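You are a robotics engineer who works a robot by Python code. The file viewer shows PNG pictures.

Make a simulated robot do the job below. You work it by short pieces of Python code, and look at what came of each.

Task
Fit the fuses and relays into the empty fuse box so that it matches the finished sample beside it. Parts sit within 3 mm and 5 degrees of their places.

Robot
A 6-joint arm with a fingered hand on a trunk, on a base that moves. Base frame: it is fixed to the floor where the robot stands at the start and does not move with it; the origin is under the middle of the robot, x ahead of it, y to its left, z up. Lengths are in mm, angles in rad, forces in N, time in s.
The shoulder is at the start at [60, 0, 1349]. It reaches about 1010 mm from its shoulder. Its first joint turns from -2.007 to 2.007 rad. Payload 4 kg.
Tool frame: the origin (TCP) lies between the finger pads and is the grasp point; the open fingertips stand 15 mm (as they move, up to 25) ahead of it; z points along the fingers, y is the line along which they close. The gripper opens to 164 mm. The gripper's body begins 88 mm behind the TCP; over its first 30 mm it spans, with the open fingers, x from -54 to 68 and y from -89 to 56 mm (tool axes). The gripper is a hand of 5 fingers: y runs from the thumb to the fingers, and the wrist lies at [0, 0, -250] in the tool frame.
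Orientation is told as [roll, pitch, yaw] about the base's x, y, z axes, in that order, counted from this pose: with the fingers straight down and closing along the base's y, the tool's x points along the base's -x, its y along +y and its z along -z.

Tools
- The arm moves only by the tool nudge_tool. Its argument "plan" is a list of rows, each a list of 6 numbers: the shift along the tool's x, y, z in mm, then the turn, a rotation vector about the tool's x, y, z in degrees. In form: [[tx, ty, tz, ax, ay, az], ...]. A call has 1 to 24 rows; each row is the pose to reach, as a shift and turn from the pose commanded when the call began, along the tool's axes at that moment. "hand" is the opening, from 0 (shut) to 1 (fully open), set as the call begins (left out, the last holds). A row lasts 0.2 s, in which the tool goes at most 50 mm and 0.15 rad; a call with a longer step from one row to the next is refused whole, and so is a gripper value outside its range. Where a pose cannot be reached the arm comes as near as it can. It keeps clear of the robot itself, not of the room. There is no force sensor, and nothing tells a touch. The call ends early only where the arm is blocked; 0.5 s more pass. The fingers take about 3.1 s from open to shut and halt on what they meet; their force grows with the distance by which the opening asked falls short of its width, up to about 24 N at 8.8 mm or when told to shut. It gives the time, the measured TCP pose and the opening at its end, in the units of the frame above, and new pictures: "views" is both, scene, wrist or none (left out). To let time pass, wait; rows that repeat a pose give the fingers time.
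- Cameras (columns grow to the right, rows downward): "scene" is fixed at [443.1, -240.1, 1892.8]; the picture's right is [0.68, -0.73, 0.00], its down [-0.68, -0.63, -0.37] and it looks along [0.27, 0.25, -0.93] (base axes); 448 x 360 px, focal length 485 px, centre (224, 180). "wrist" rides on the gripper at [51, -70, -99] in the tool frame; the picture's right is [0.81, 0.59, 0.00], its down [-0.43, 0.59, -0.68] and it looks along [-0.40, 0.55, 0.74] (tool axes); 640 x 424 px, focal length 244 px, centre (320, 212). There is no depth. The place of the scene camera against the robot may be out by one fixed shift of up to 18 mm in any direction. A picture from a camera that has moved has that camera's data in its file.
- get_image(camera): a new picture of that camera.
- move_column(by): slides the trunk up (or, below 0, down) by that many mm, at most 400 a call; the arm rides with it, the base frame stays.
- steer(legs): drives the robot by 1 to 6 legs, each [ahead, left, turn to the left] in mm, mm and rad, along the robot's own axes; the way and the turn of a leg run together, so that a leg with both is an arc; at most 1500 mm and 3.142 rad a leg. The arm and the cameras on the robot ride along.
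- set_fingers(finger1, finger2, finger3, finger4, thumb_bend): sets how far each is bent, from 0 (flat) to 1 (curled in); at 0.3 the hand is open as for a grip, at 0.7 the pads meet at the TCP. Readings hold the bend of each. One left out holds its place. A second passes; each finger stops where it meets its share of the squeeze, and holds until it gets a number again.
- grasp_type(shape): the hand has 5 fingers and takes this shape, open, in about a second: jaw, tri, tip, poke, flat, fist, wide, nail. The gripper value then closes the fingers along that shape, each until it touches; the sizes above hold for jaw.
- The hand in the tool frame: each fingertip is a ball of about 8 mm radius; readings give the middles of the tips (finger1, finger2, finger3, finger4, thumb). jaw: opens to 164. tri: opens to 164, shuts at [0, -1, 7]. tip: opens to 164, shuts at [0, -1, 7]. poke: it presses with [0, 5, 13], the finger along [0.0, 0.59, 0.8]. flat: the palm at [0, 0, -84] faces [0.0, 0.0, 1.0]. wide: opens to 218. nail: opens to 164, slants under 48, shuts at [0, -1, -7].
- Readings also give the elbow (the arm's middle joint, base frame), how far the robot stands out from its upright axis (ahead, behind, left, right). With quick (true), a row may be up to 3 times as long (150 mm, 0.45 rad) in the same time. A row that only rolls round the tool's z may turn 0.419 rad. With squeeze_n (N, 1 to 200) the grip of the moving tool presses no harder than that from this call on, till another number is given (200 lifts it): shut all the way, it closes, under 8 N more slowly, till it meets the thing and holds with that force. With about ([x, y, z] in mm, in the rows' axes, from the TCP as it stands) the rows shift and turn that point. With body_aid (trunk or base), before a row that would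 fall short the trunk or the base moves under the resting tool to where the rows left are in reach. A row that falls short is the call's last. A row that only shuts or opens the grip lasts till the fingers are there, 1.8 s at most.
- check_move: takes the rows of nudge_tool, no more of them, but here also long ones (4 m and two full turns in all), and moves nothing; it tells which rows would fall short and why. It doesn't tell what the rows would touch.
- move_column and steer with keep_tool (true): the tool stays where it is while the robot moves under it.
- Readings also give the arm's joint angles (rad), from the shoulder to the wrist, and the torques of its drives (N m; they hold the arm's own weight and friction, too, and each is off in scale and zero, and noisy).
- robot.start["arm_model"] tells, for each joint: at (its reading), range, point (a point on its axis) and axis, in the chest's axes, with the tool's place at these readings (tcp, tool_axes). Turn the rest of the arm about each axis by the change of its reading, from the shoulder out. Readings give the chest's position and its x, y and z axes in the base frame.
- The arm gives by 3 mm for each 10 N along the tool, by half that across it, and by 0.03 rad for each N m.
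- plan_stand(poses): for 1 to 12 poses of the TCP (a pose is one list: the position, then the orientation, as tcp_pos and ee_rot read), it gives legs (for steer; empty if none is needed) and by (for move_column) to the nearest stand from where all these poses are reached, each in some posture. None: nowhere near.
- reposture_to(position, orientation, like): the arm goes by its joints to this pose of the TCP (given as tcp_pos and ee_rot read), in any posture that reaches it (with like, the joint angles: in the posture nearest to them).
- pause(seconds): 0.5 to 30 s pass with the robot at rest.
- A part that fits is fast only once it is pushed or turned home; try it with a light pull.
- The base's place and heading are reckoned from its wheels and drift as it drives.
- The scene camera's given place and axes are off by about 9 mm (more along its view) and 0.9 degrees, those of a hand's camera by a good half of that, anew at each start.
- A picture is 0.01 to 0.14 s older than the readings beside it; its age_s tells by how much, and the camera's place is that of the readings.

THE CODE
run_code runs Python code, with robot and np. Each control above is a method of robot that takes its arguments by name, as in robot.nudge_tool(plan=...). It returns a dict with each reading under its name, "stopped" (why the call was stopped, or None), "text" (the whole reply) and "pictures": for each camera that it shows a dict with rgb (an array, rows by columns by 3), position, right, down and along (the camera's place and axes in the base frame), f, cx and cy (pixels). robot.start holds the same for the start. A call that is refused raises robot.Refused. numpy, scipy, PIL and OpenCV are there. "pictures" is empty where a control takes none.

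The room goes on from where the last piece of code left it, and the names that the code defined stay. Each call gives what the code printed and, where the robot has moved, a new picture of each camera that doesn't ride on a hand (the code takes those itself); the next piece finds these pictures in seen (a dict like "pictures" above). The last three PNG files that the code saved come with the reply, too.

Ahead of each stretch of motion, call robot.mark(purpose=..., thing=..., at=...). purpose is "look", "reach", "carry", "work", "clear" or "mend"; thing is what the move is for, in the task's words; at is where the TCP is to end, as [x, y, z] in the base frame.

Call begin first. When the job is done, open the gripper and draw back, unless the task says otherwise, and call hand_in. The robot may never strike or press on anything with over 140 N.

Request:
begin()

```text
The code runs in /workdir/runs/start0.
time: 0.0
tcp_pos: [318.5, -368.6, 1081.1]
ee_rot: [0.0, 0.0, 0.001]
gripper_width: 164.1
shape: jaw
bend: [0.3, 0.3, 0.3, 0.3, 0.3]
fingertips: [[85.0, -28.3, 6.6], [52.7, 73.0, 6.3], [-53.4, 73.5, 6.5], [-85.2, -28.2, 7.7], [0.2, -90.0, 7.2]]
joint angles: [0.962, 0.461, 0.0, 2.093, 0.0, 0.586, -2.532]
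joint torques: [0.32, -16.44, -2.38, -6.65, -0.06, 0.08, 0.07]
elbow: [170.6, -158.5, 1643.5]
trunk travel left (down, up): [-877.0, 113.0]
robot x, y, heading: [2.7, -0.5, -0.003]
stands out: [414.0, 308.0, 308.0, 467.0]
chest position: [-0.5, -0.7, 1347.9]
chest axes: [[1.0, 0.0, -0.0007], [0.0, 1.0, 0.0006], [0.0007, -0.0006, 1.0]]
at 0 s; pictures: scene
```

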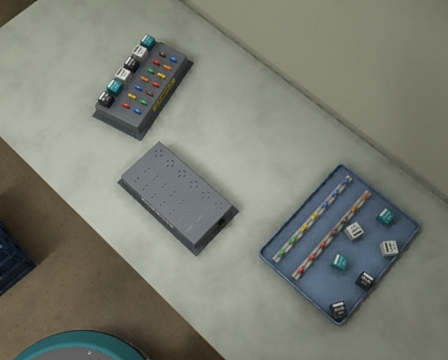

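```python
import json
from PIL import Image
s=robot.start
for k,v in s.items():
    if k not in('pictures','text'): print(k, v)
print(s.get('text'))
p=s['pictures']['scene']
print({k:v for k,v in p.items() if k!='rgb'})
im=Image.fromarray(p['rgb']); im.resize((448*3,360*3),Image.LANCZOS).save('s0.png')
w=robot.get_image(camera='wrist')
print(w.keys())
print(w['text'])
pw=w['pictures']['wrist']
print({k:v for k,v in pw.items() if k!='rgb'})
Image.fromarray(pw['rgb']).resize((1280,848),Image.LANCZOS).save('w0.png')
```

```text
stopped None
time 0.0
tcp_pos [318.5, -368.6, 1081.1]
ee_rot [0.0, 0.0, 0.001]
gripper_width 164.1
shape jaw
bend [0.3, 0.3, 0.3, 0.3, 0.3]
fingertips [[85.0, -28.3, 6.6], [52.7, 73.0, 6.3], [-53.4, 73.5, 6.5], [-85.2, -28.2, 7.7], [0.2, -90.0, 7.2]]
joint angles [0.962, 0.461, 0.0, 2.093, 0.0, 0.586, -2.532]
joint torques [0.32, -16.44, -2.38, -6.65, -0.06, 0.08, 0.07]
elbow [170.6, -158.5, 1643.5]
trunk travel left (down, up) [-877.0, 113.0]
robot x, y, heading [2.7, -0.5, -0.003]
stands out [414.0, 308.0, 308.0, 467.0]
chest position [-0.5, -0.7, 1347.9]
chest axes [[1.0, 0.0, -0.0007], [0.0, 1.0, 0.0006], [0.0007, -0.0006, 1.0]]
arm_model {'at': [0.9615, 0.46164, 0.0, 2.093, -0.00017, 0.58695, -2.5323], 'range': [[-1.95477, 1.95477], [-0.31416, 2.70526], [0.0, 0.0], [0.03491, 2.56563], [-2.86234, 2.86234], [-1.41372, 1.41372], [-3.00197, 3.00197]], 'point': [[59.2, 0.7, -99.6], [59.1, 0.8, 0.4], [86.0, -37.8, 95.2], [168.8, -156.5, 299.0], [228.4, -241.9, 213.0], [315.7, -366.9, -15.8], [315.7, -366.9, -85.8]], 'axis': [[0.0007, -0.0006, -1.0], [0.8201, 0.5723, 0.0002], [0.0, 0.0, 0.0], [0.8201, 0.5723, 0.0002], [0.3175, -0.4546, -0.8322], [0.82, 0.5723, 0.0002], [0.0006, -0.0006, -1.0]], 'slides': [False, False, False, False, False, False, False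], 'tcp': [315.8, -367.0, -265.8], 'tool_axes': [[-1.0, -0.0001, -0.0006], [-0.0001, 1.0, -0.0006], [0.0006, -0.0006, -1.0]]}
time: 0.0
tcp_pos: [318.5, -368.6, 1081.1]
ee_rot: [0.0, 0.0, 0.001]
gripper_width: 164.1
shape: jaw
bend: [0.3, 0.3, 0.3, 0.3, 0.3]
fingertips: [[85.0, -28.3, 6.6], [52.7, 73.0, 6.3], [-53.4, 73.5, 6.5], [-85.2, -28.2, 7.7], [0.2, -90.0, 7.2]]
joint angles: [0.962, 0.461, 0.0, 2.093, 0.0, 0.586, -2.532]
joint torques: [0.32, -16.44, -2.38, -6.65, -0.06, 0.08, 0.07]
elbow: [170.6, -158.5, 1643.5]
trunk travel left (down, up): [-877.0, 113.0]
robot x, y, heading: [2.7, -0.5, -0.003]
stands out: [414.0, 308.0, 308.0, 467.0]
chest position: [-0.5, -0.7, 1347.9]
chest axes: [[1.0, 0.0, -0.0007], [0.0, 1.0, 0.0006], [0.0007, -0.0006, 1.0]]
{'position': array([ 443.1, -240.1, 1892.8]), 'right': array([ 0.6802, -0.7331,  0.    ]), 'down': array([-0.6809, -0.6318, -0.3705]), 'along': array([ 0.2716,  0.252 , -0.9288]), 'f': 485.1, 'cx': 224.0, 'cy': 180.0, 'age_s': 0.047}
dict_keys(['stopped', 'text', 'taken', 'pictures'])
taken
{'position': array([ 267.3, -437.7, 1180.2]), 'right': array([-0.8086,  0.5884,  0.0025]), 'down': array([0.4339, 0.5933, 0.6781]), 'along': array([ 0.3976,  0.5494, -0.735 ]), 'f': 243.6, 'cx': 320.0, 'cy': 212.0, 'age_s': 0.04}
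at 0 s; pictures: s0.png, w0.png
```

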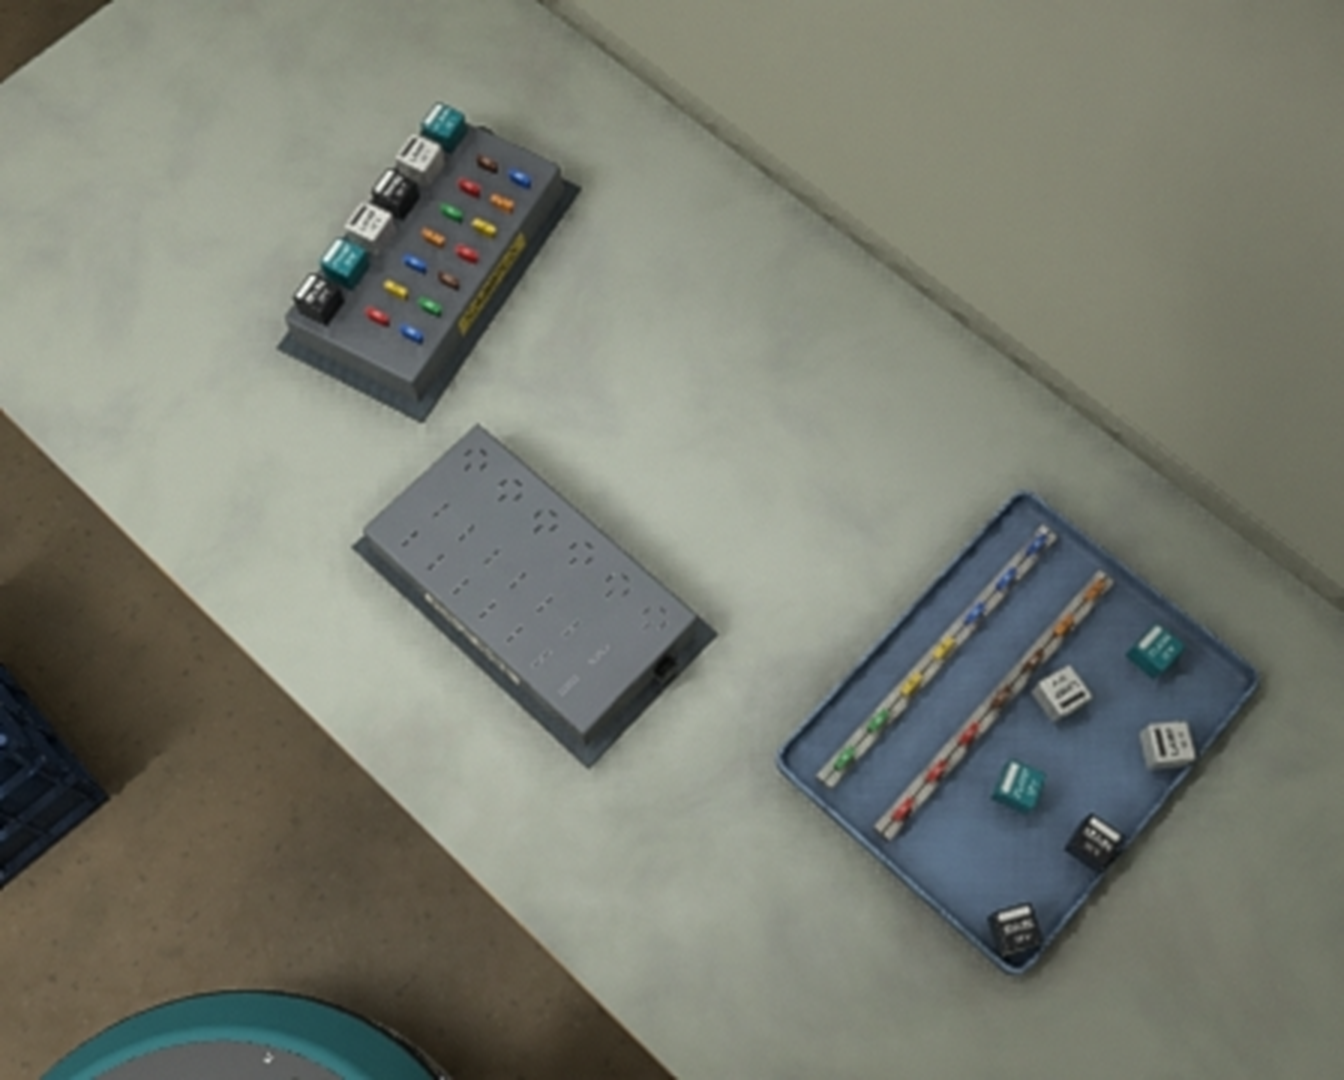

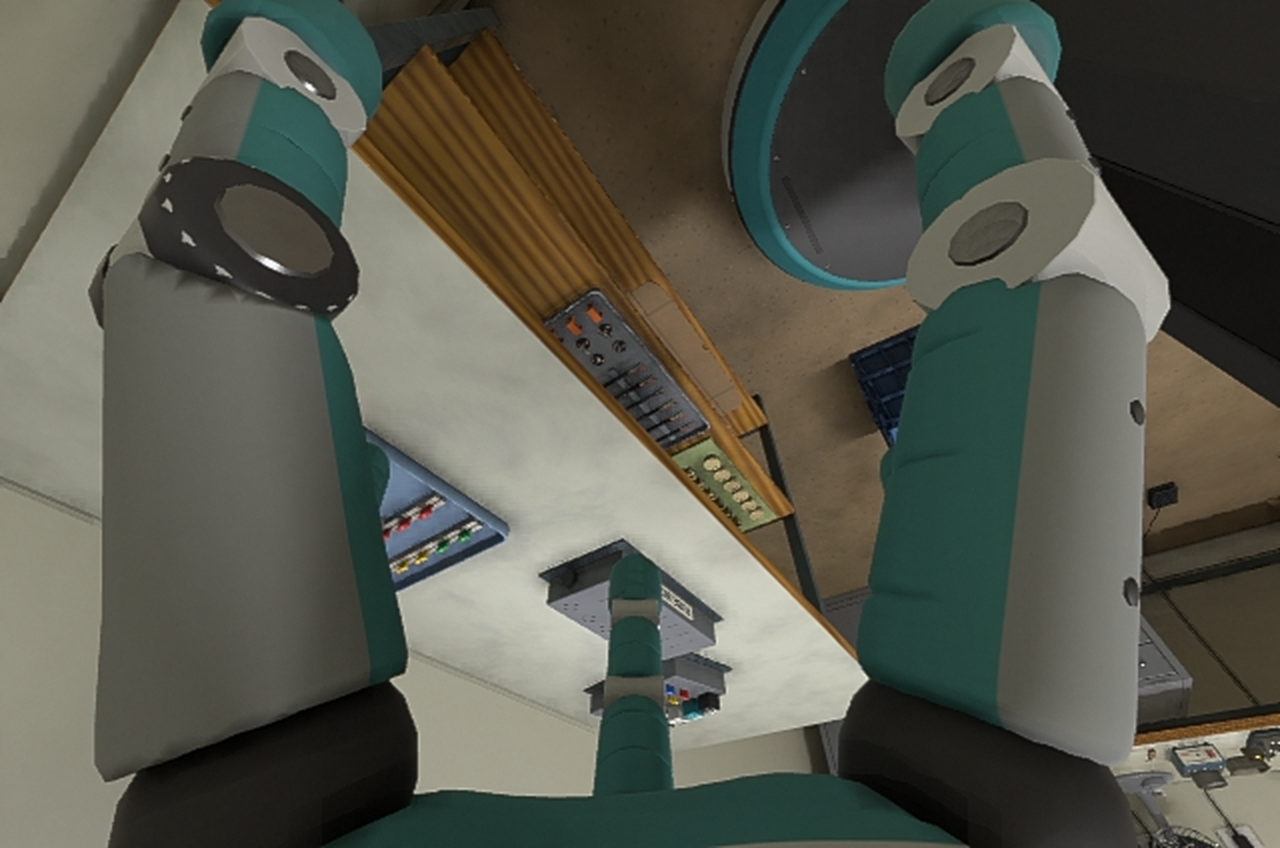

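```python
import cv2
def crop(pic,box,k,name=None,grid=0):
    rgb=pic['rgb'] if isinstance(pic,dict) else pic
    x0,y0,x1,y1=box
    a=cv2.resize(rgb[y0:y1,x0:x1],None,fx=k,fy=k,interpolation=cv2.INTER_CUBIC)
    a=np.ascontiguousarray(a)
    if grid:
        for x in range((x0//grid+1)*grid,x1,grid):
            X=int((x-x0+0.5)*k); cv2.line(a,(X,0),(X,10),(255,255,0),1); cv2.putText(a,str(x),(X-12,22),cv2.FONT_HERSHEY_SIMPLEX,0.4,(255,255,0),1)
        for y in range((y0//grid+1)*grid,y1,grid):
            Y=int((y-y0+0.5)*k); cv2.line(a,(0,Y),(10,Y),(255,255,0),1); cv2.putText(a,str(y),(12,Y+4),cv2.FONT_HERSHEY_SIMPLEX,0.4,(255,255,0),1)
    if name: Image.fromarray(a).save(name)
    return a
S0=robot.start['pictures']['scene']; W0=pw
ims=[robot.get_image(camera='scene')['pictures']['scene']['rgb'].astype(float) for i in range(6)]
print([np.abs(ims[0]-i).mean() for i in ims])
S0avg=np.clip(np.mean(ims,0),0,255).astype(np.uint8)
crop(S0avg,(85,25,205,145),9,'a.png',10)
crop(S0avg,(110,135,245,260),9,'b.png',10)
crop(S0avg,(255,155,425,330),7,'c.png',10)
```

```text
[np.float64(0.0), np.float64(0.7999131944444444), np.float64(0.8003203538359789), np.float64(0.8013041501322752), np.float64(0.8002066798941799), np.float64(0.8010540674603175)]
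at 0 s; pictures: a.png, b.png, c.png
```

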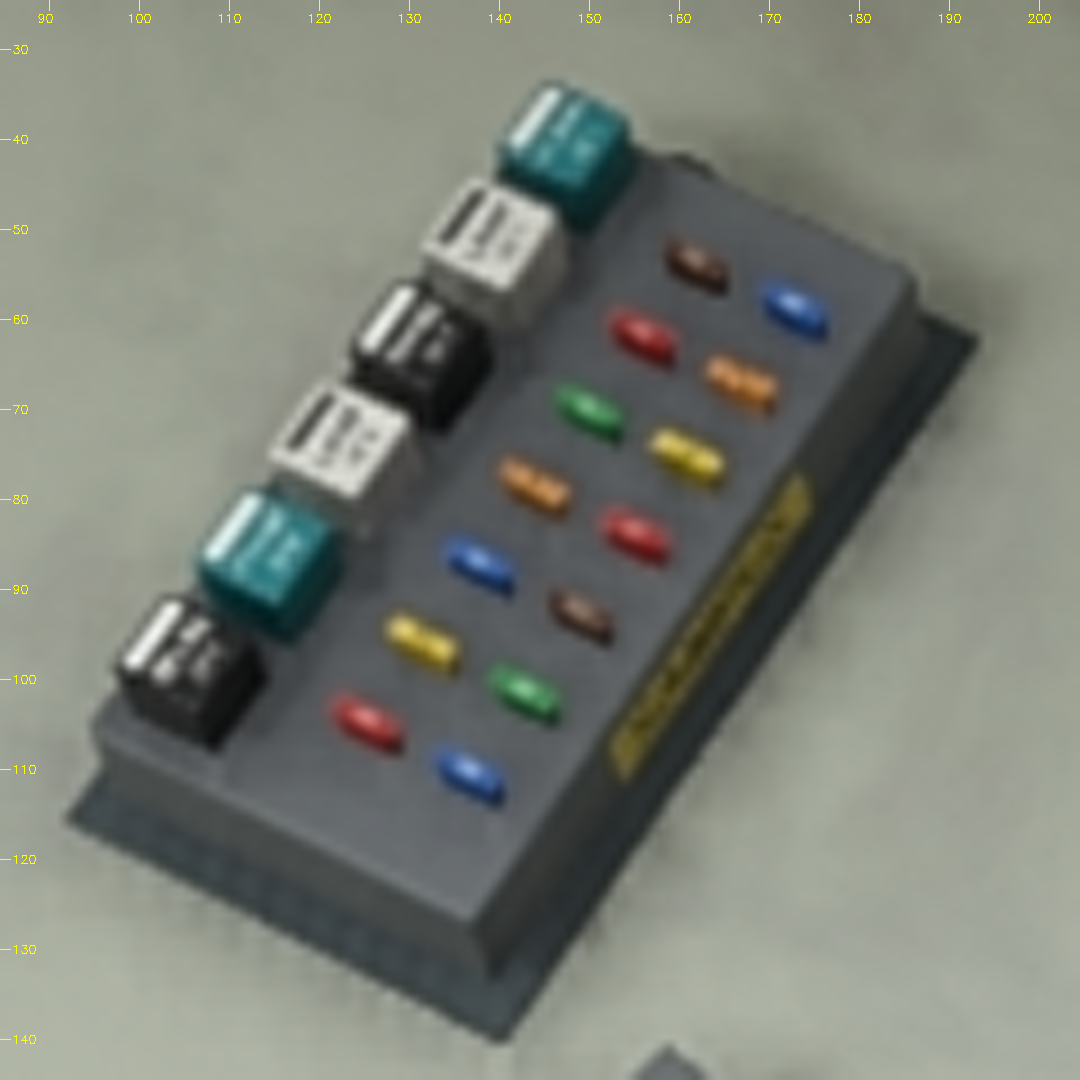

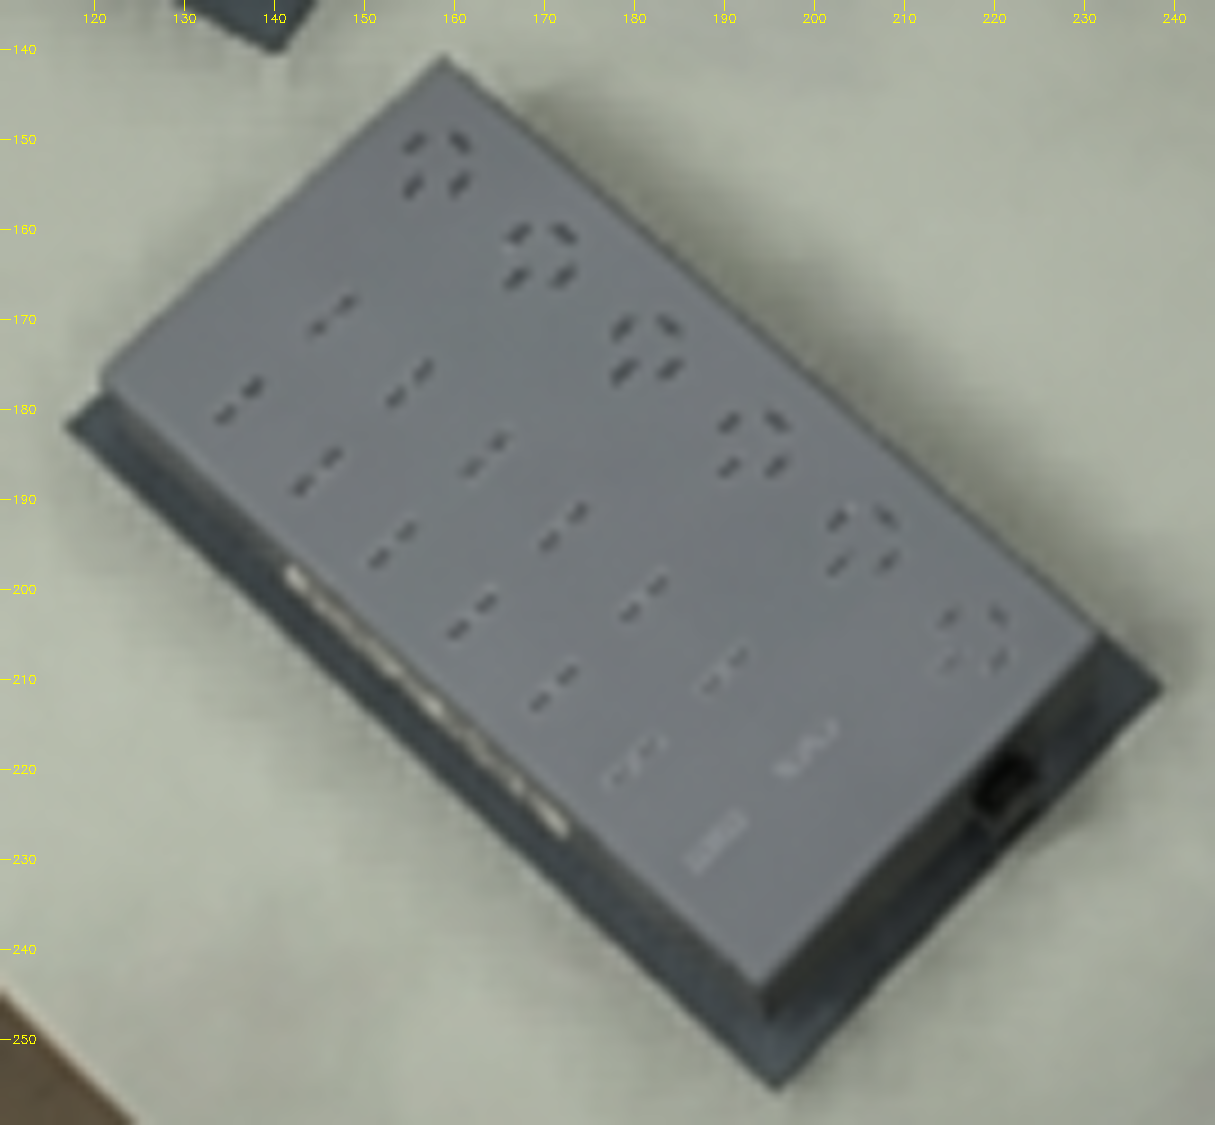

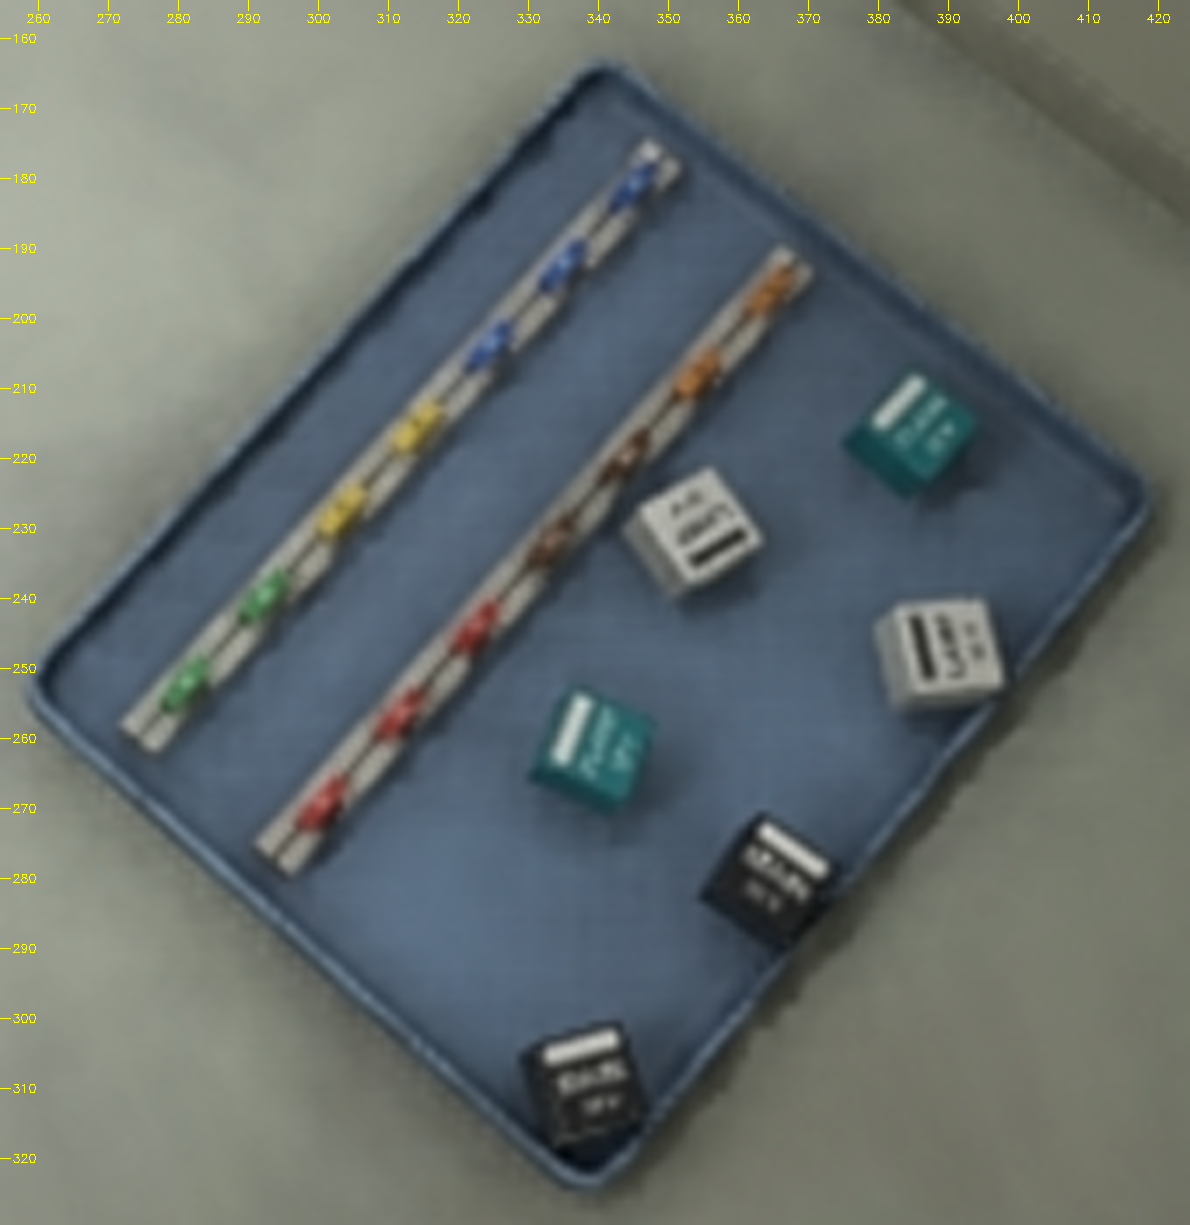

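```python
crop(W0,(180,200,380,370),6,'a.png',10)
def ray(p,u,v):
    d=np.array(p['along'])+np.array(p['right'])*(u-p['cx'])/p['f']+np.array(p['down'])*(v-p['cy'])/p['f']
    return np.array(p['position'],float),d/np.linalg.norm(d)
def onz(p,u,v,z):
    o,d=ray(p,u,v); return o+d*(z-o[2])/d[2]
def proj(p,X):
    X=np.asarray(X,float)-np.array(p['position']); z=X@np.array(p['along'])
    return np.stack([p['cx']+p['f']*(X@np.array(p['right']))/z,p['cy']+p['f']*(X@np.array(p['down']))/z],-1)
def tri(obs):
    A=np.zeros((3,3));b=np.zeros(3)
    for p,u,v in obs:
        o,d=ray(p,u,v);M=np.eye(3)-np.outer(d,d);A+=M;b+=M@o
    X=np.linalg.solve(A,b)
    return X,[np.round(proj(p,X)-[u,v],1) for p,u,v in obs]
print(tri([(S0,196.3,256.2),(W0,312,270)]))
print(tri([(S0,239.4,211.5),(W0,269.5,287)]))
print(tri([(S0,117.3,182.3),(W0,361,309)]))
print(tri([(S0,259,253),(W0,254.5,265)]))
```

```text
(array([580.21205181, -34.06494658, 837.18651598]), [array([ 1.5, -0.2]), array([1.3, 0.1])])
(array([722.37139699, -34.8184177 , 834.93515951]), [array([1.8, 0. ]), array([1.6, 0.1])])
(array([583.77097808, 222.2422777 , 836.03870056]), [array([ 2.8, -0.7]), array([2.2, 0.1])])
(array([ 679.38287775, -131.19544653,  836.59652767]), [array([1.6, 0.1]), array([1.5, 0.2])])
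at 0 s; pictures: a.png
```

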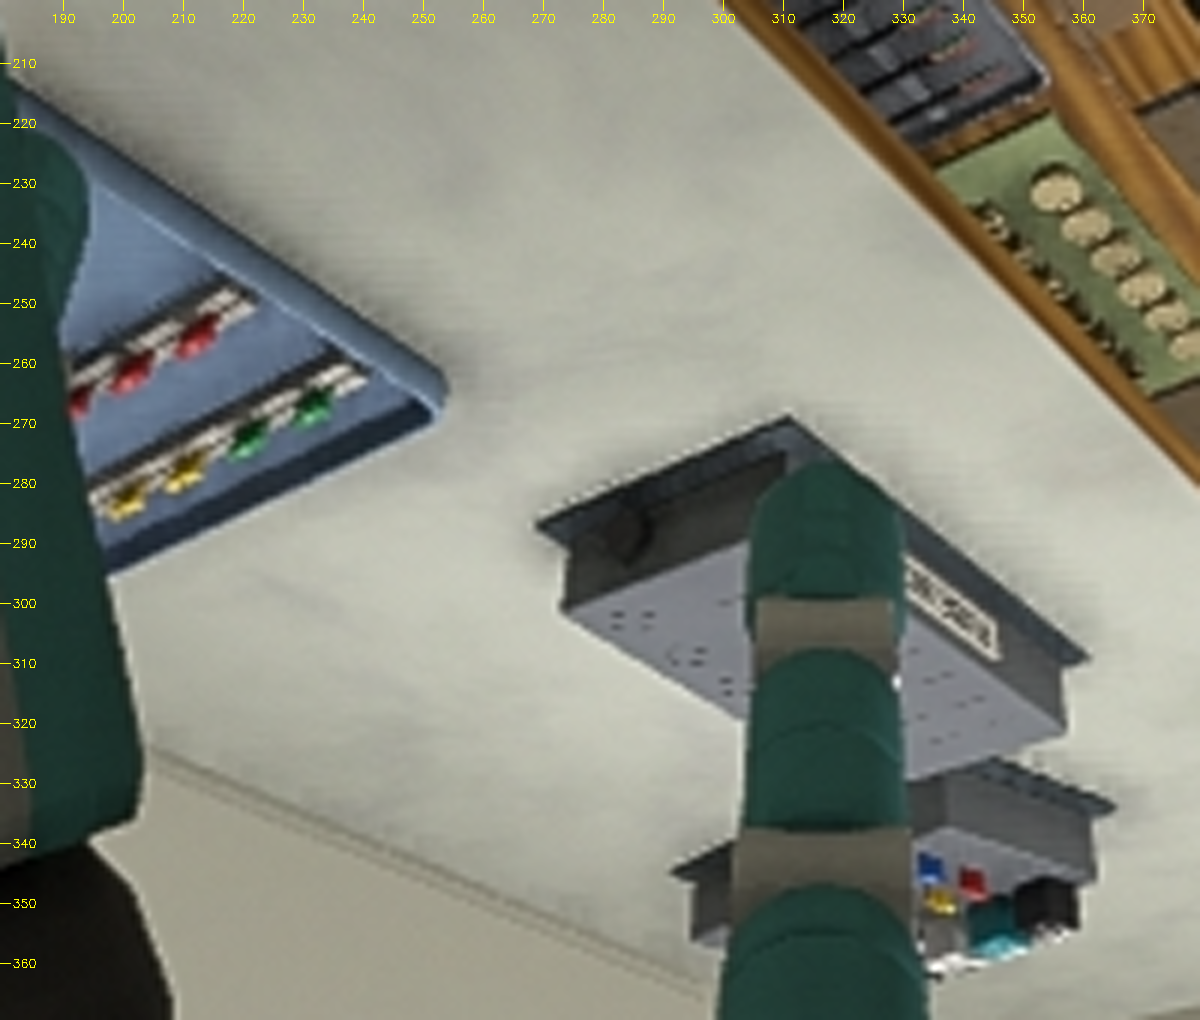

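```python
np.set_printoptions(suppress=True,precision=1,linewidth=160)
print(tri([(S0,232.5,205.3),(W0,273.3,301.3)]))
print(tri([(S0,121,176.5),(W0,357.8,321.8)]))
zt=877
for n,(u,v) in dict(bl=(159.3,141),br=(232.5,205.3),fr=(194.3,244.7),fl=(121,176.7)).items(): print(n,onz(S0,u,v,zt))
rel=[(158.5,153.4),(170,163.4),(181.8,173.9),(193.7,184.4),(205.8,195.1),(218.3,206.2)]
for u,v in rel: print('relay sock',onz(S0,u,v,zt))
for u,v in [(147,170),(155.5,177.8),(164,185.6),(172.7,193.7),(181.6,201.6),(190.6,209.6),(199.6,218)]: print('back',onz(S0,u,v,zt))
for u,v in [(136.7,179.7),(145.3,187.6),(153.7,195.6),(162.5,203.5),(171.6,211.6),(180.5,220),(189.6,228.3)]: print('front',onz(S0,u,v,zt))
print(tri([(S0,281.3,253),(W0,232.5,268)]))
print(tri([(S0,301,269.8),(W0,213,256.5)]))
for u,v in [(281.3,253),(292.6,240.3),(303.8,228),(314.5,216),(324.8,204.3),(335.3,193),(345.6,181.8)]: print('rail1',onz(S0,u,v,855))
for u,v in [(301,269.8),(312.3,257.3),(323,244.8),(334,232.5),(344.4,220.3),(354.6,208.5),(365.3,197)]: print('rail2',onz(S0,u,v,855))
for u,v in [(387,216),(355.5,230.5),(391,248),(340.5,261.5),(366.5,280),(339.5,310)]: print('relay',onz(S0,u,v,875))
for u,v in [(340.5,163),(420,225),(338.5,325),(258.5,253)]: print('tray',onz(S0,u,v,845))
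for u,v in [(92,116),(140.5,141),(194,62.5)]: print('sample',onz(S0,u,v,835))
for u,v in [(0,137),(224,359),(180,0),(447,200)]: print('table',onz(S0,u,v,832))
```

```text
(array([713.1, -21.7, 872.9]), [array([ 2.1, -0. ]), array([1.8, 0.1])])
(array([593.3, 208.8, 876.9]), [array([ 2.7, -0.7]), array([2.1, 0.1])])
bl [709.3 212.5 877. ]
br [708.8 -19.2 877. ]
fr [587.6 -19.3 877. ]
fl [587.6 211.7 877. ]
relay sock [685.8 191.1 877. ]
relay sock [686.1 153.8 877. ]
relay sock [686.  115.7 877. ]
relay sock [686.   78.2 877. ]
relay sock [686.   40.6 877. ]
relay sock [685.9   2.4 877. ]
back [639.  180.5 877. ]
back [638.8 152.6 877. ]
back [638.6 125.  877. ]
back [638.2  97.  877. ]
back [638.5  69.3 877. ]
back [638.7  41.7 877. ]
back [638.3  13.8 877. ]
front [606.8 180.3 877. ]
front [606.8 152.3 877. ]
front [606.3 124.8 877. ]
front [606.6  97.2 877. ]
front [607.   69.1 877. ]
front [606.6  41.2 877. ]
front [606.7  13.5 877. ]
(array([ 708.2, -168.5,  854.1]), [array([1.5, 0.2]), array([1.4, 0.2])])
(array([ 708.5, -223. ,  854.3]), [array([1.3, 0.3]), array([1.3, 0.2])])
rail1 [ 706.1 -166.   855. ]
rail1 [ 744.5 -165.8  855. ]
rail1 [ 782.9 -166.1  855. ]
rail1 [ 820.7 -165.9  855. ]
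rail1 [ 858.1 -165.6  855. ]
rail1 [ 895.7 -166.2  855. ]
rail1 [ 933.5 -166.6  855. ]
rail2 [ 706.9 -220.7  855. ]
rail2 [ 744.5 -221.3  855. ]
rail2 [ 782. -221.  855.]
rail2 [ 820.3 -221.5  855. ]
rail2 [ 858.2 -221.1  855. ]
rail2 [ 895.9 -221.   855. ]
rail2 [ 934.4 -222.1  855. ]
relay [ 921.6 -284.   875. ]
relay [ 848.3 -253.3  875. ]
relay [ 868.9 -332.4  875. ]
relay [ 772.3 -271.1  875. ]
relay [ 778.3 -334.9  875. ]
relay [ 691.7 -331.   875. ]
tray [ 968.  -127.9  845. ]
tray [ 968.8 -351.9  845. ]
tray [ 673.5 -350.9  845. ]
tray [ 674.6 -128.6  845. ]
sample [655.1 402.9 835. ]
sample [689.3 264.7 835. ]
sample [940.4 327.7 835. ]
table [464.3 525.4 832. ]
table [ 463.4 -221.3  832. ]
table [1063.2  501.1  832. ]
table [1068.1 -364.9  832. ]
at 0 s; pictures: none, as the robot has not moved
```

```python
crop(W0,(90,0,440,320),3.5,'a.png',20)
poses=[[935,-222,850,0,0,0],[935,-166,930,0,0,0],[935,-222,930,0,0,0],[922,-284,930,0,0,0],[607,181,880,0,0,0],[686,191,900,0,0,-1.57],[607,13,880,0,0,0],[869,-332,900,0,0,1.0],[848,-253,900,0,0,2.9],[692,-331,900,0,0,-0.6]]
r=robot.plan_stand(poses=poses); print(r['text'])
for (u,v) in [(176,73),(272,161),(340,232),(429,329)]: print('table edge',onz(W0,u,v,832))
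for (u,v) in [(247,8),(408,300)]: print('leg foot?',onz(W0,u,v,0))
```

```text
legs: None
by: None
table edge [ 461.9 -480.2  832. ]
table edge [ 452.3 -315.   832. ]
table edge [ 455.4 -106.3  832. ]
table edge [475.6 498.6 832. ]
leg foot? [ 517.7 -549.8    0. ]
leg foot? [ 900.  1917.9    0. ]
at 0 s; pictures: scene, a.png
```

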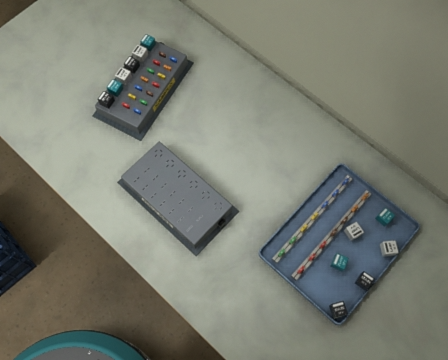

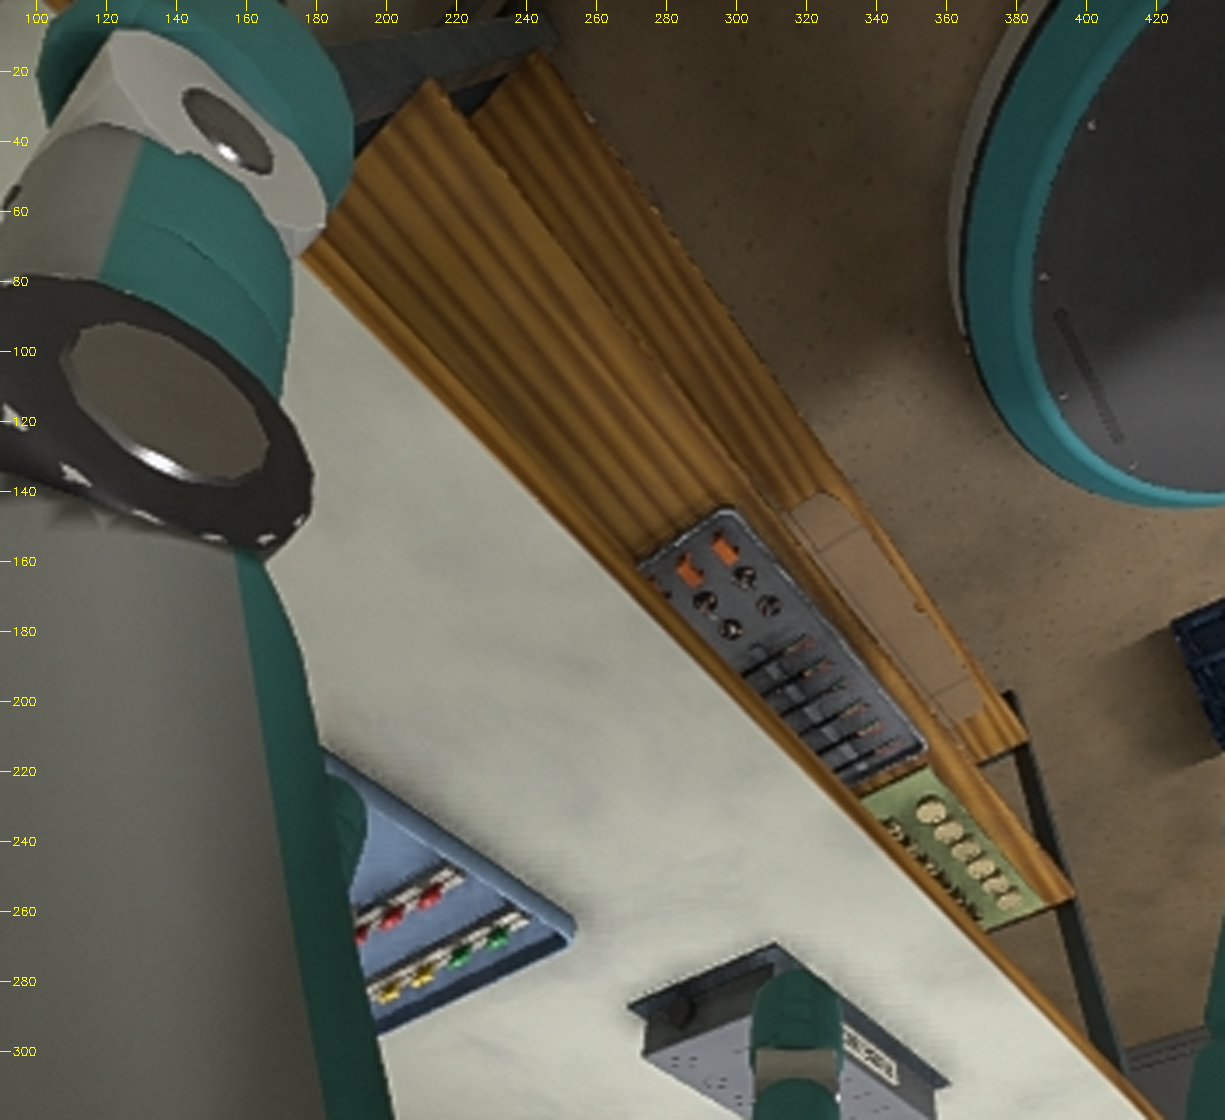

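```python
print('far foot',onz(W0,378,198,0), onz(W0,249,10,0))
for z in (100,150,200,250,300):
    print(z,onz(W0,244,16,z),onz(W0,383,211,z))
for z in (400,450,500,550):
    print(z,onz(W0,213,23,z),onz(W0,397,256,z))
for z in (50,100,200,300): print('base front',z,onz(W0,366,100,z),onz(W0,361,50,z),onz(W0,380,125,z))
for P in ([[935,-222,850,0,0,0]],[[935,-222,850,0,0,0],[607,181,880,0,0,0]],[[935,-222,850,0,0,0],[935,-222,900,0,0,0],[607,181,880,0,0,0],[686,191,900,0,0,-1.57]],[[869,-332,900,0,0,1.0]],[[848,-253,900,0,0,2.9]],[[896,-222,850,0,0,0]],[[820,-222,850,0,0,0]]):
    print(P, robot.plan_stand(poses=P)['text'])
```

```text
far foot [542.2 562.5   0. ] [ 515.9 -541.4    0. ]
100 [ 520.8 -531.7  100. ] [540.9 586.8 100. ]
150 [ 509.1 -527.4  150. ] [528.2 539.4 150. ]
200 [ 497.4 -523.   200. ] [515.6 492.  200. ]
250 [ 485.6 -518.7  250. ] [502.9 444.5 250. ]
300 [ 473.9 -514.3  300. ] [490.2 397.1 300. ]
400 [ 524.5 -542.4  400. ] [548.4 636.9 400. ]
450 [ 508.  -535.7  450. ] [530.4 568.  450. ]
500 [ 491.5 -529.   500. ] [512.3 499.2 500. ]
550 [ 475.1 -522.3  550. ] [494.3 430.3 550. ]
base front 50 [316.4 -18.9  50. ] [ 241.5 -195.7   50. ] [317.6 120.6  50. ]
base front 100 [314.2 -37.4 100. ] [ 242.7 -206.4  100. ] [315.4  95.9 100. ]
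base front 200 [309.8 -74.5 200. ] [ 244.9 -227.8  200. ] [310.9  46.5 200. ]
base front 300 [ 305.5 -111.5  300. ] [ 247.2 -249.2  300. ] [306.5  -2.9 300. ]
[[935, -222, 850, 0, 0, 0]] legs: None
by: None
[[935, -222, 850, 0, 0, 0], [607, 181, 880, 0, 0, 0]] legs: None
by: None
[[935, -222, 850, 0, 0, 0], [935, -222, 900, 0, 0, 0], [607, 181, 880, 0, 0, 0], [686, 191, 900, 0, 0, -1.57]] legs: None
by: None
[[869, -332, 900, 0, 0, 1.0]] legs: [[150.0, -225.0, 0.0]]
by: -200.0
[[848, -253, 900, 0, 0, 2.9]] legs: [[150.0, -225.0, 0.0]]
by: -200.0
[[896, -222, 850, 0, 0, 0]] legs: [[150.0, -150.0, 0.0]]
by: -200.0
[[820, -222, 850, 0, 0, 0]] legs: [[150.0, -150.0, 0.0]]
by: -200.0
at 0 s; pictures: scene
```

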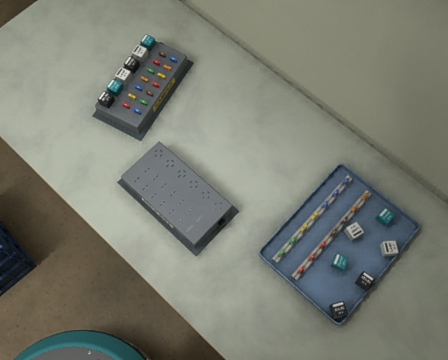

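```python
from scipy.spatial.transform import Rotation as Rot
R0=np.diag([-1.,1,-1])
def Rof(e): return Rot.from_euler('xyz',e).as_matrix()@R0
def Ryaw(deg): return Rof([0,0,np.radians(deg)])
def brief(r):
    print('t',r['time'],'stop',r['stopped'],'tcp',r['tcp_pos'],'rot',r['ee_rot'],'w',r['gripper_width'])
    print('  tips',r['fingertips'],'bend',r['bend'])
    print('  q',r['joint angles'],'tau',r['joint torques'],'chest',r['chest position'],'base',r['robot x, y, heading'])
robot.mark(purpose='reach',thing='relays and fuses in the tray',at=[483,-558,1081])
r=robot.steer(legs=[[165,-190,0]]); brief(r); print(r['stands out'])
W1=robot.get_image(camera='wrist')['pictures']['wrist']; r1=r
crop(W1,(0,0,640,424),2,'a.png',40)
```

```text
t 7.0 stop stopped in leg 1: the robot was blocked (the scanner: something stands in an arm's way); the commanded pose is now the measured one tcp [436.0, -510.2, 1081.9] rot [0.001, 0.002, -0.001] w 164.1
  tips [[85.0, -28.3, 6.6], [52.7, 73.0, 6.3], [-53.4, 73.5, 6.5], [-85.2, -28.2, 7.7], [0.2, -90.0, 7.2]] bend [0.3, 0.3, 0.3, 0.3, 0.3]
  q [0.962, 0.461, 0.0, 2.093, 0.0, 0.588, -2.532] tau [0.83, -16.85, -2.05, -7.21, 0.0, 0.17, 0.03] chest [121.3, -142.4, 1348.1] base [120.7, -139.7, -0.002]
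[414.0, 330.0, 308.0, 467.0]
at 7 s; pictures: scene, a.png
```

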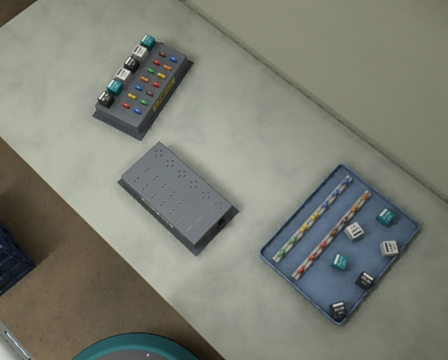

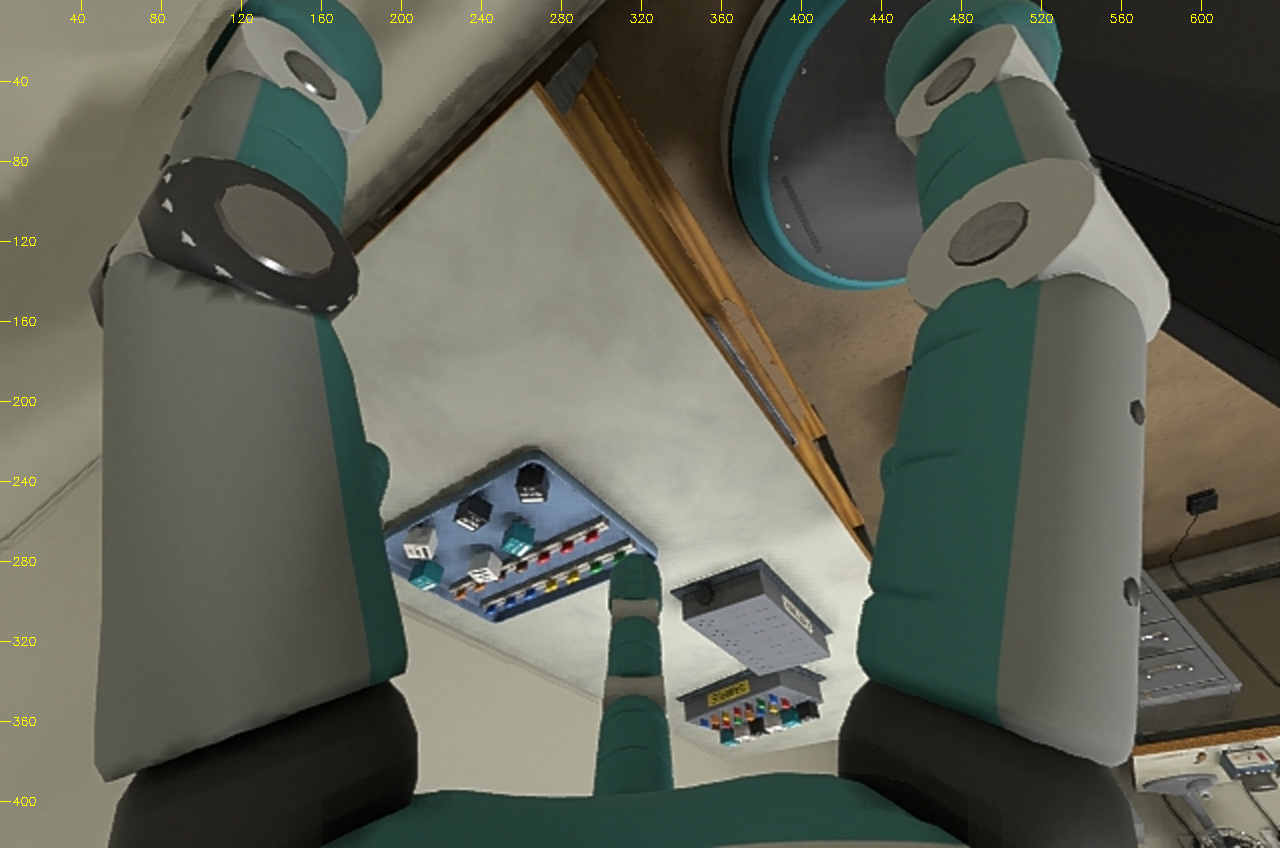

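```python
crop(W1,(160,0,420,150),5,'a.png',20)
crop(W1,(185,215,425,385),5.5,'b.png',20)
print('corner',onz(W1,269,41,832),onz(W1,180,125,832))
print('wall foot',onz(W1,298,3,0),onz(W1,185,113,0),onz(W1,240,62,0))
print('leg foot',onz(W1,298,22,0))
print(tri([(W0,244,16),(W1,297,31)]))
print(tri([(W0,383,211),(W1,414,217)]))
print(tri([(W0,397,256),(W1,431,262)]))
print(tri([(W0,378,198),(W1,407,202)]))
print({k:v for k,v in W1.items() if k!='rgb'})
```

```text
corner [ 463.3 -577.6  832. ] [ 640.5 -581.   832. ]
wall foot [ 476.7 -592.2    0. ] [1170.6 -603.     0. ] [ 794.3 -590.8    0. ]
leg foot [ 512.2 -549.5    0. ]
(array([ 523. , -533.4,   87.7]), [array([ 0. , -0.3]), array([-0. ,  0.3])])
(array([519.7, 504.6, 188.6]), [array([-0.1,  0.3]), array([ 0.1, -0.3])])
(array([535.8, 584.4, 441. ]), [array([-0.1,  0.6]), array([ 0.1, -0.6])])
(array([529.2, 521.1,  43.9]), [array([ 0.1, -0.6]), array([-0.1,  0.6])])
{'position': array([ 387.2, -580.1, 1181.7]), 'right': array([-0.8,  0.6,  0. ]), 'down': array([0.4, 0.6, 0.7]), 'along': array([ 0.4,  0.5, -0.7]), 'f': 243.6, 'cx': 320.0, 'cy': 212.0, 'age_s': 0.047}
at 7 s; pictures: a.png, b.png
```

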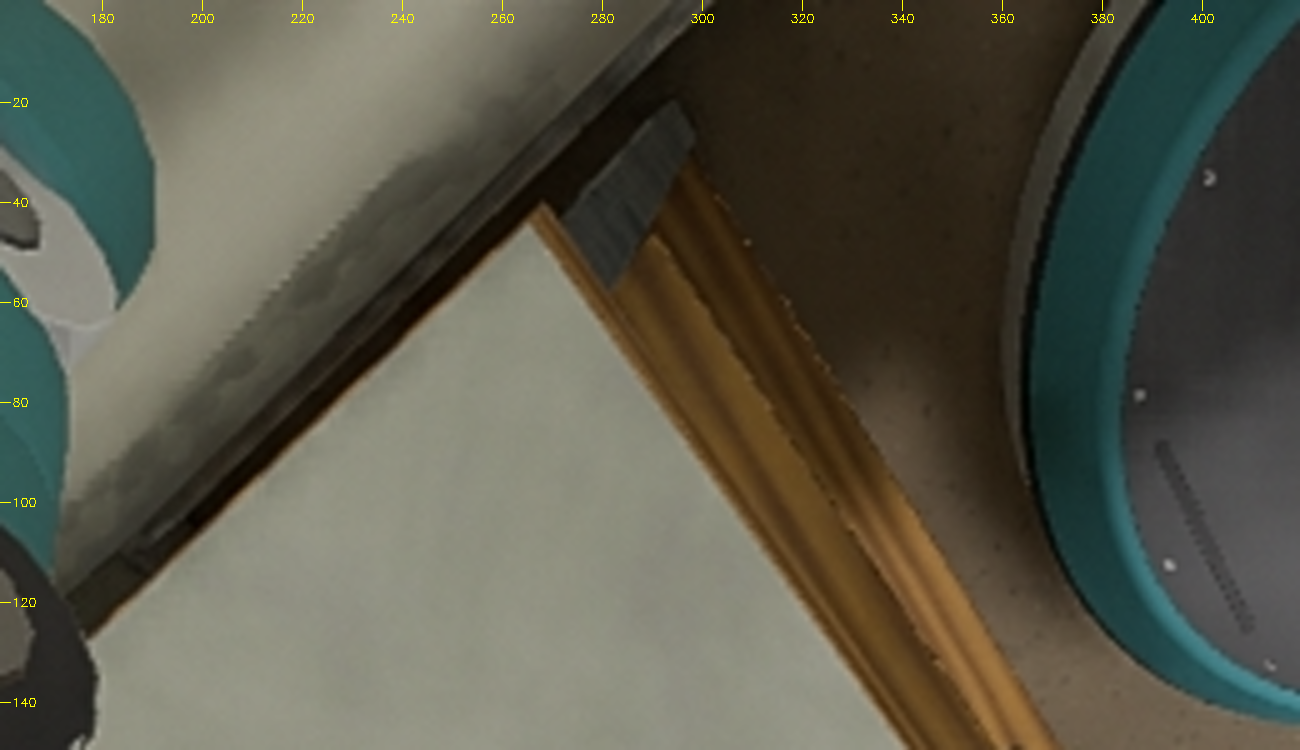

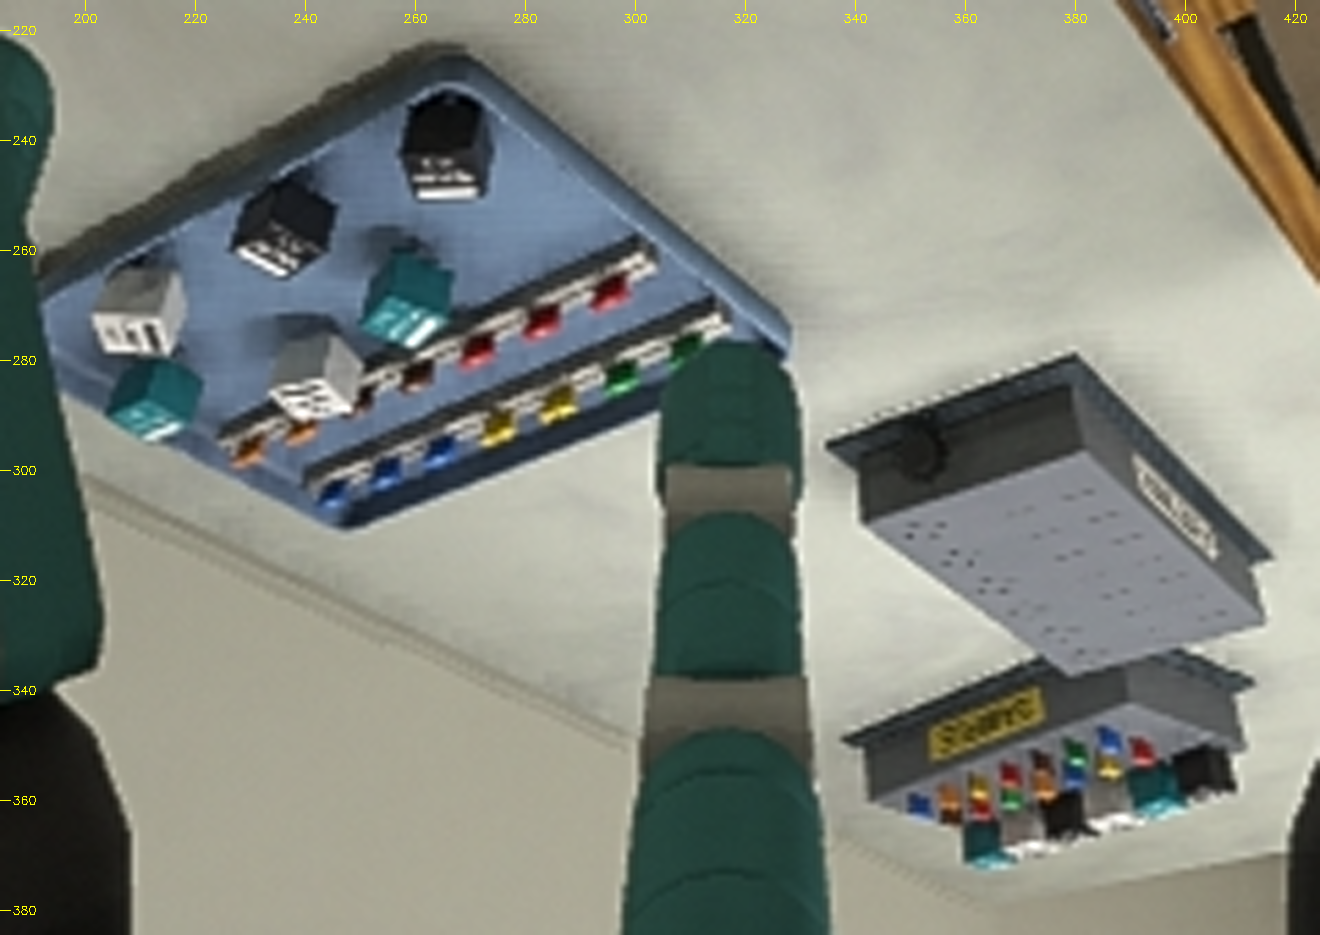

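```python
from scipy.spatial.transform import Slerp
from scipy.ndimage import gaussian_filter1d
CMD={'p':np.array([438.,-510.3,1081.5]),'R':Rof([0.0005,0.001,-0.001])}
LOG=[]
def mkpath(wps,vmax=42,wmax=0.135,nmin=2,blend=0.0,ease=True):
    """wps: list of (p,yawdeg or R or None). Returns list of (p,R) rows with eased ends and rounded corners"""
    P=[CMD['p'].copy()];Rs=[CMD['R'].copy()]
    for p,R in wps:
        P.append(np.array(p,float))
        Rs.append(Rs[-1] if R is None else (Ryaw(R) if np.isscalar(R) else R))
    P=np.array(P);RR=Rot.from_matrix(np.array(Rs))
    cost=[max(np.linalg.norm(P[i+1]-P[i])/vmax,(RR[i].inv()*RR[i+1]).magnitude()/wmax,1e-6) for i in range(len(P)-1)]
    S=np.r_[0,np.cumsum(cost)];L=S[-1]
    if ease:
        n=max(nmin,int(np.ceil(L+1.6)));w=np.ones(n)
        if n>=4: w[0]=0.5;w[-1]=0.3;w[-2]=0.7
        elif n==3: w[0]=0.7;w[-1]=0.5
        elif n==2: w[-1]=0.7
    else:
        n=max(nmin,int(np.ceil(L)));w=np.ones(n)
    s=np.cumsum(w)/w.sum()*L; s[-1]=L
    sl=Slerp(S,RR);out=[]
    for i,si in enumerate(s):
        b=min(blend,si,L-si)
        ss=np.clip(si+np.linspace(-b,b,9),0,L)
        p=np.array([np.interp(ss,S,P[:,k]).mean() for k in range(3)])
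        out.append((p,sl([min(si,L)]).as_matrix()[0]))
    return out
def torows(path):
    return [list(np.round(CMD['R'].T@(p-CMD['p']),3))+list(np.round(np.degrees(Rot.from_matrix(CMD['R'].T@R).as_rotvec()),3)) for p,R in path]
def run(path,hand=None,views='wrist',show=True,**kw):
    rows=[[float(x) for x in r] for r in torows(path)]
    a=dict(plan=rows,**kw)
    if views: a['views']=views
    if hand is not None: a['hand']=float(hand)
    r=robot.nudge_tool(**a)
    if r['stopped']:
        print('STOPPED',r['stopped']); CMD['p']=np.array(r['tcp_pos']);CMD['R']=Rof(r['ee_rot'])
    else:
        CMD['p'],CMD['R']=path[-1][0].copy(),path[-1][1].copy()
    return snap(r,show)
def snap(r,show=True):
    pic=robot.get_image(camera='wrist')['pictures']['wrist']
    e=dict(r=r,pic=pic,p=CMD['p'].copy(),R=CMD['R'].copy(),i=len(LOG)); LOG.append(e)
    if show:
        print('#%d cmd'%e['i'],CMD['p']); brief(r)
    return e
robot.mark(purpose='reach',thing='teal relay',at=[772,-271,870])
r=robot.grasp_type(shape='tri'); brief(r)
e=run(mkpath([([717,-271,1081.5],19)]),hand=0.30)
crop(e['pic'],(0,0,640,424),2,'a.png',40)
r=robot.steer(legs=[[55,0,0]]); CMD['p']+= [55,0,0]
e=snap(r); print(r['stands out'])
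crop(e['pic'],(0,0,640,424),2,'b.png',40)
```

```text
t 7.9 stop None tcp [436.0, -510.1, 1081.9] rot [0.001, 0.002, -0.001] w 164.1
  tips [[108.3, -34.8, -6.4], [52.7, 73.0, 6.3], [-53.4, 73.5, 6.5], [-108.5, -35.4, -6.7], [0.2, -90.0, 7.2]] bend [0.09, 0.3, 0.3, 0.09, 0.27]
  q [0.962, 0.461, 0.0, 2.093, 0.0, 0.588, -2.531] tau [0.47, -17.26, -2.39, -6.71, 0.03, 0.01, 0.11] chest [121.3, -142.3, 1348.1] base [120.7, -139.7, -0.002]
#0 cmd [ 717.  -271.  1081.5]
t 11.3 stop None tcp [714.8, -271.7, 1084.0] rot [0.003, -0.002, 0.332] w 49.6
  tips [[112.6, -36.0, -11.3], [18.5, 26.4, 6.0], [-19.2, 26.5, 5.4], [-112.7, -36.0, -10.8], [0.6, -32.8, 5.0]] bend [0.0, 0.58, 0.58, 0.0, 0.58]
  q [0.239, 0.653, 0.0, 1.742, 0.005, 0.745, -2.147] tau [0.89, -20.43, -2.23, -7.59, 0.0, -0.06, 0.13] chest [122.0, -141.8, 1348.6] base [120.7, -139.7, -0.002]
#1 cmd [ 772.  -271.  1081.5]
t 12.8 stop None tcp [770.2, -271.0, 1083.1] rot [0.001, -0.001, 0.335] w 49.6
  tips [[112.6, -36.0, -11.3], [18.5, 26.4, 6.0], [-19.2, 26.5, 5.4], [-112.7, -36.0, -10.8], [0.6, -32.8, 5.0]] bend [0.0, 0.58, 0.58, 0.0, 0.58]
  q [0.239, 0.654, 0.0, 1.74, 0.003, 0.747, -2.147] tau [1.21, -21.48, -1.93, -8.13, 0.05, 0.05, 0.03] chest [177.8, -142.2, 1348.5] base [173.7, -143.3, 0.002]
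[726.0, 330.0, 308.0, 308.0]
at 13 s; pictures: scene, a.png, b.png
```

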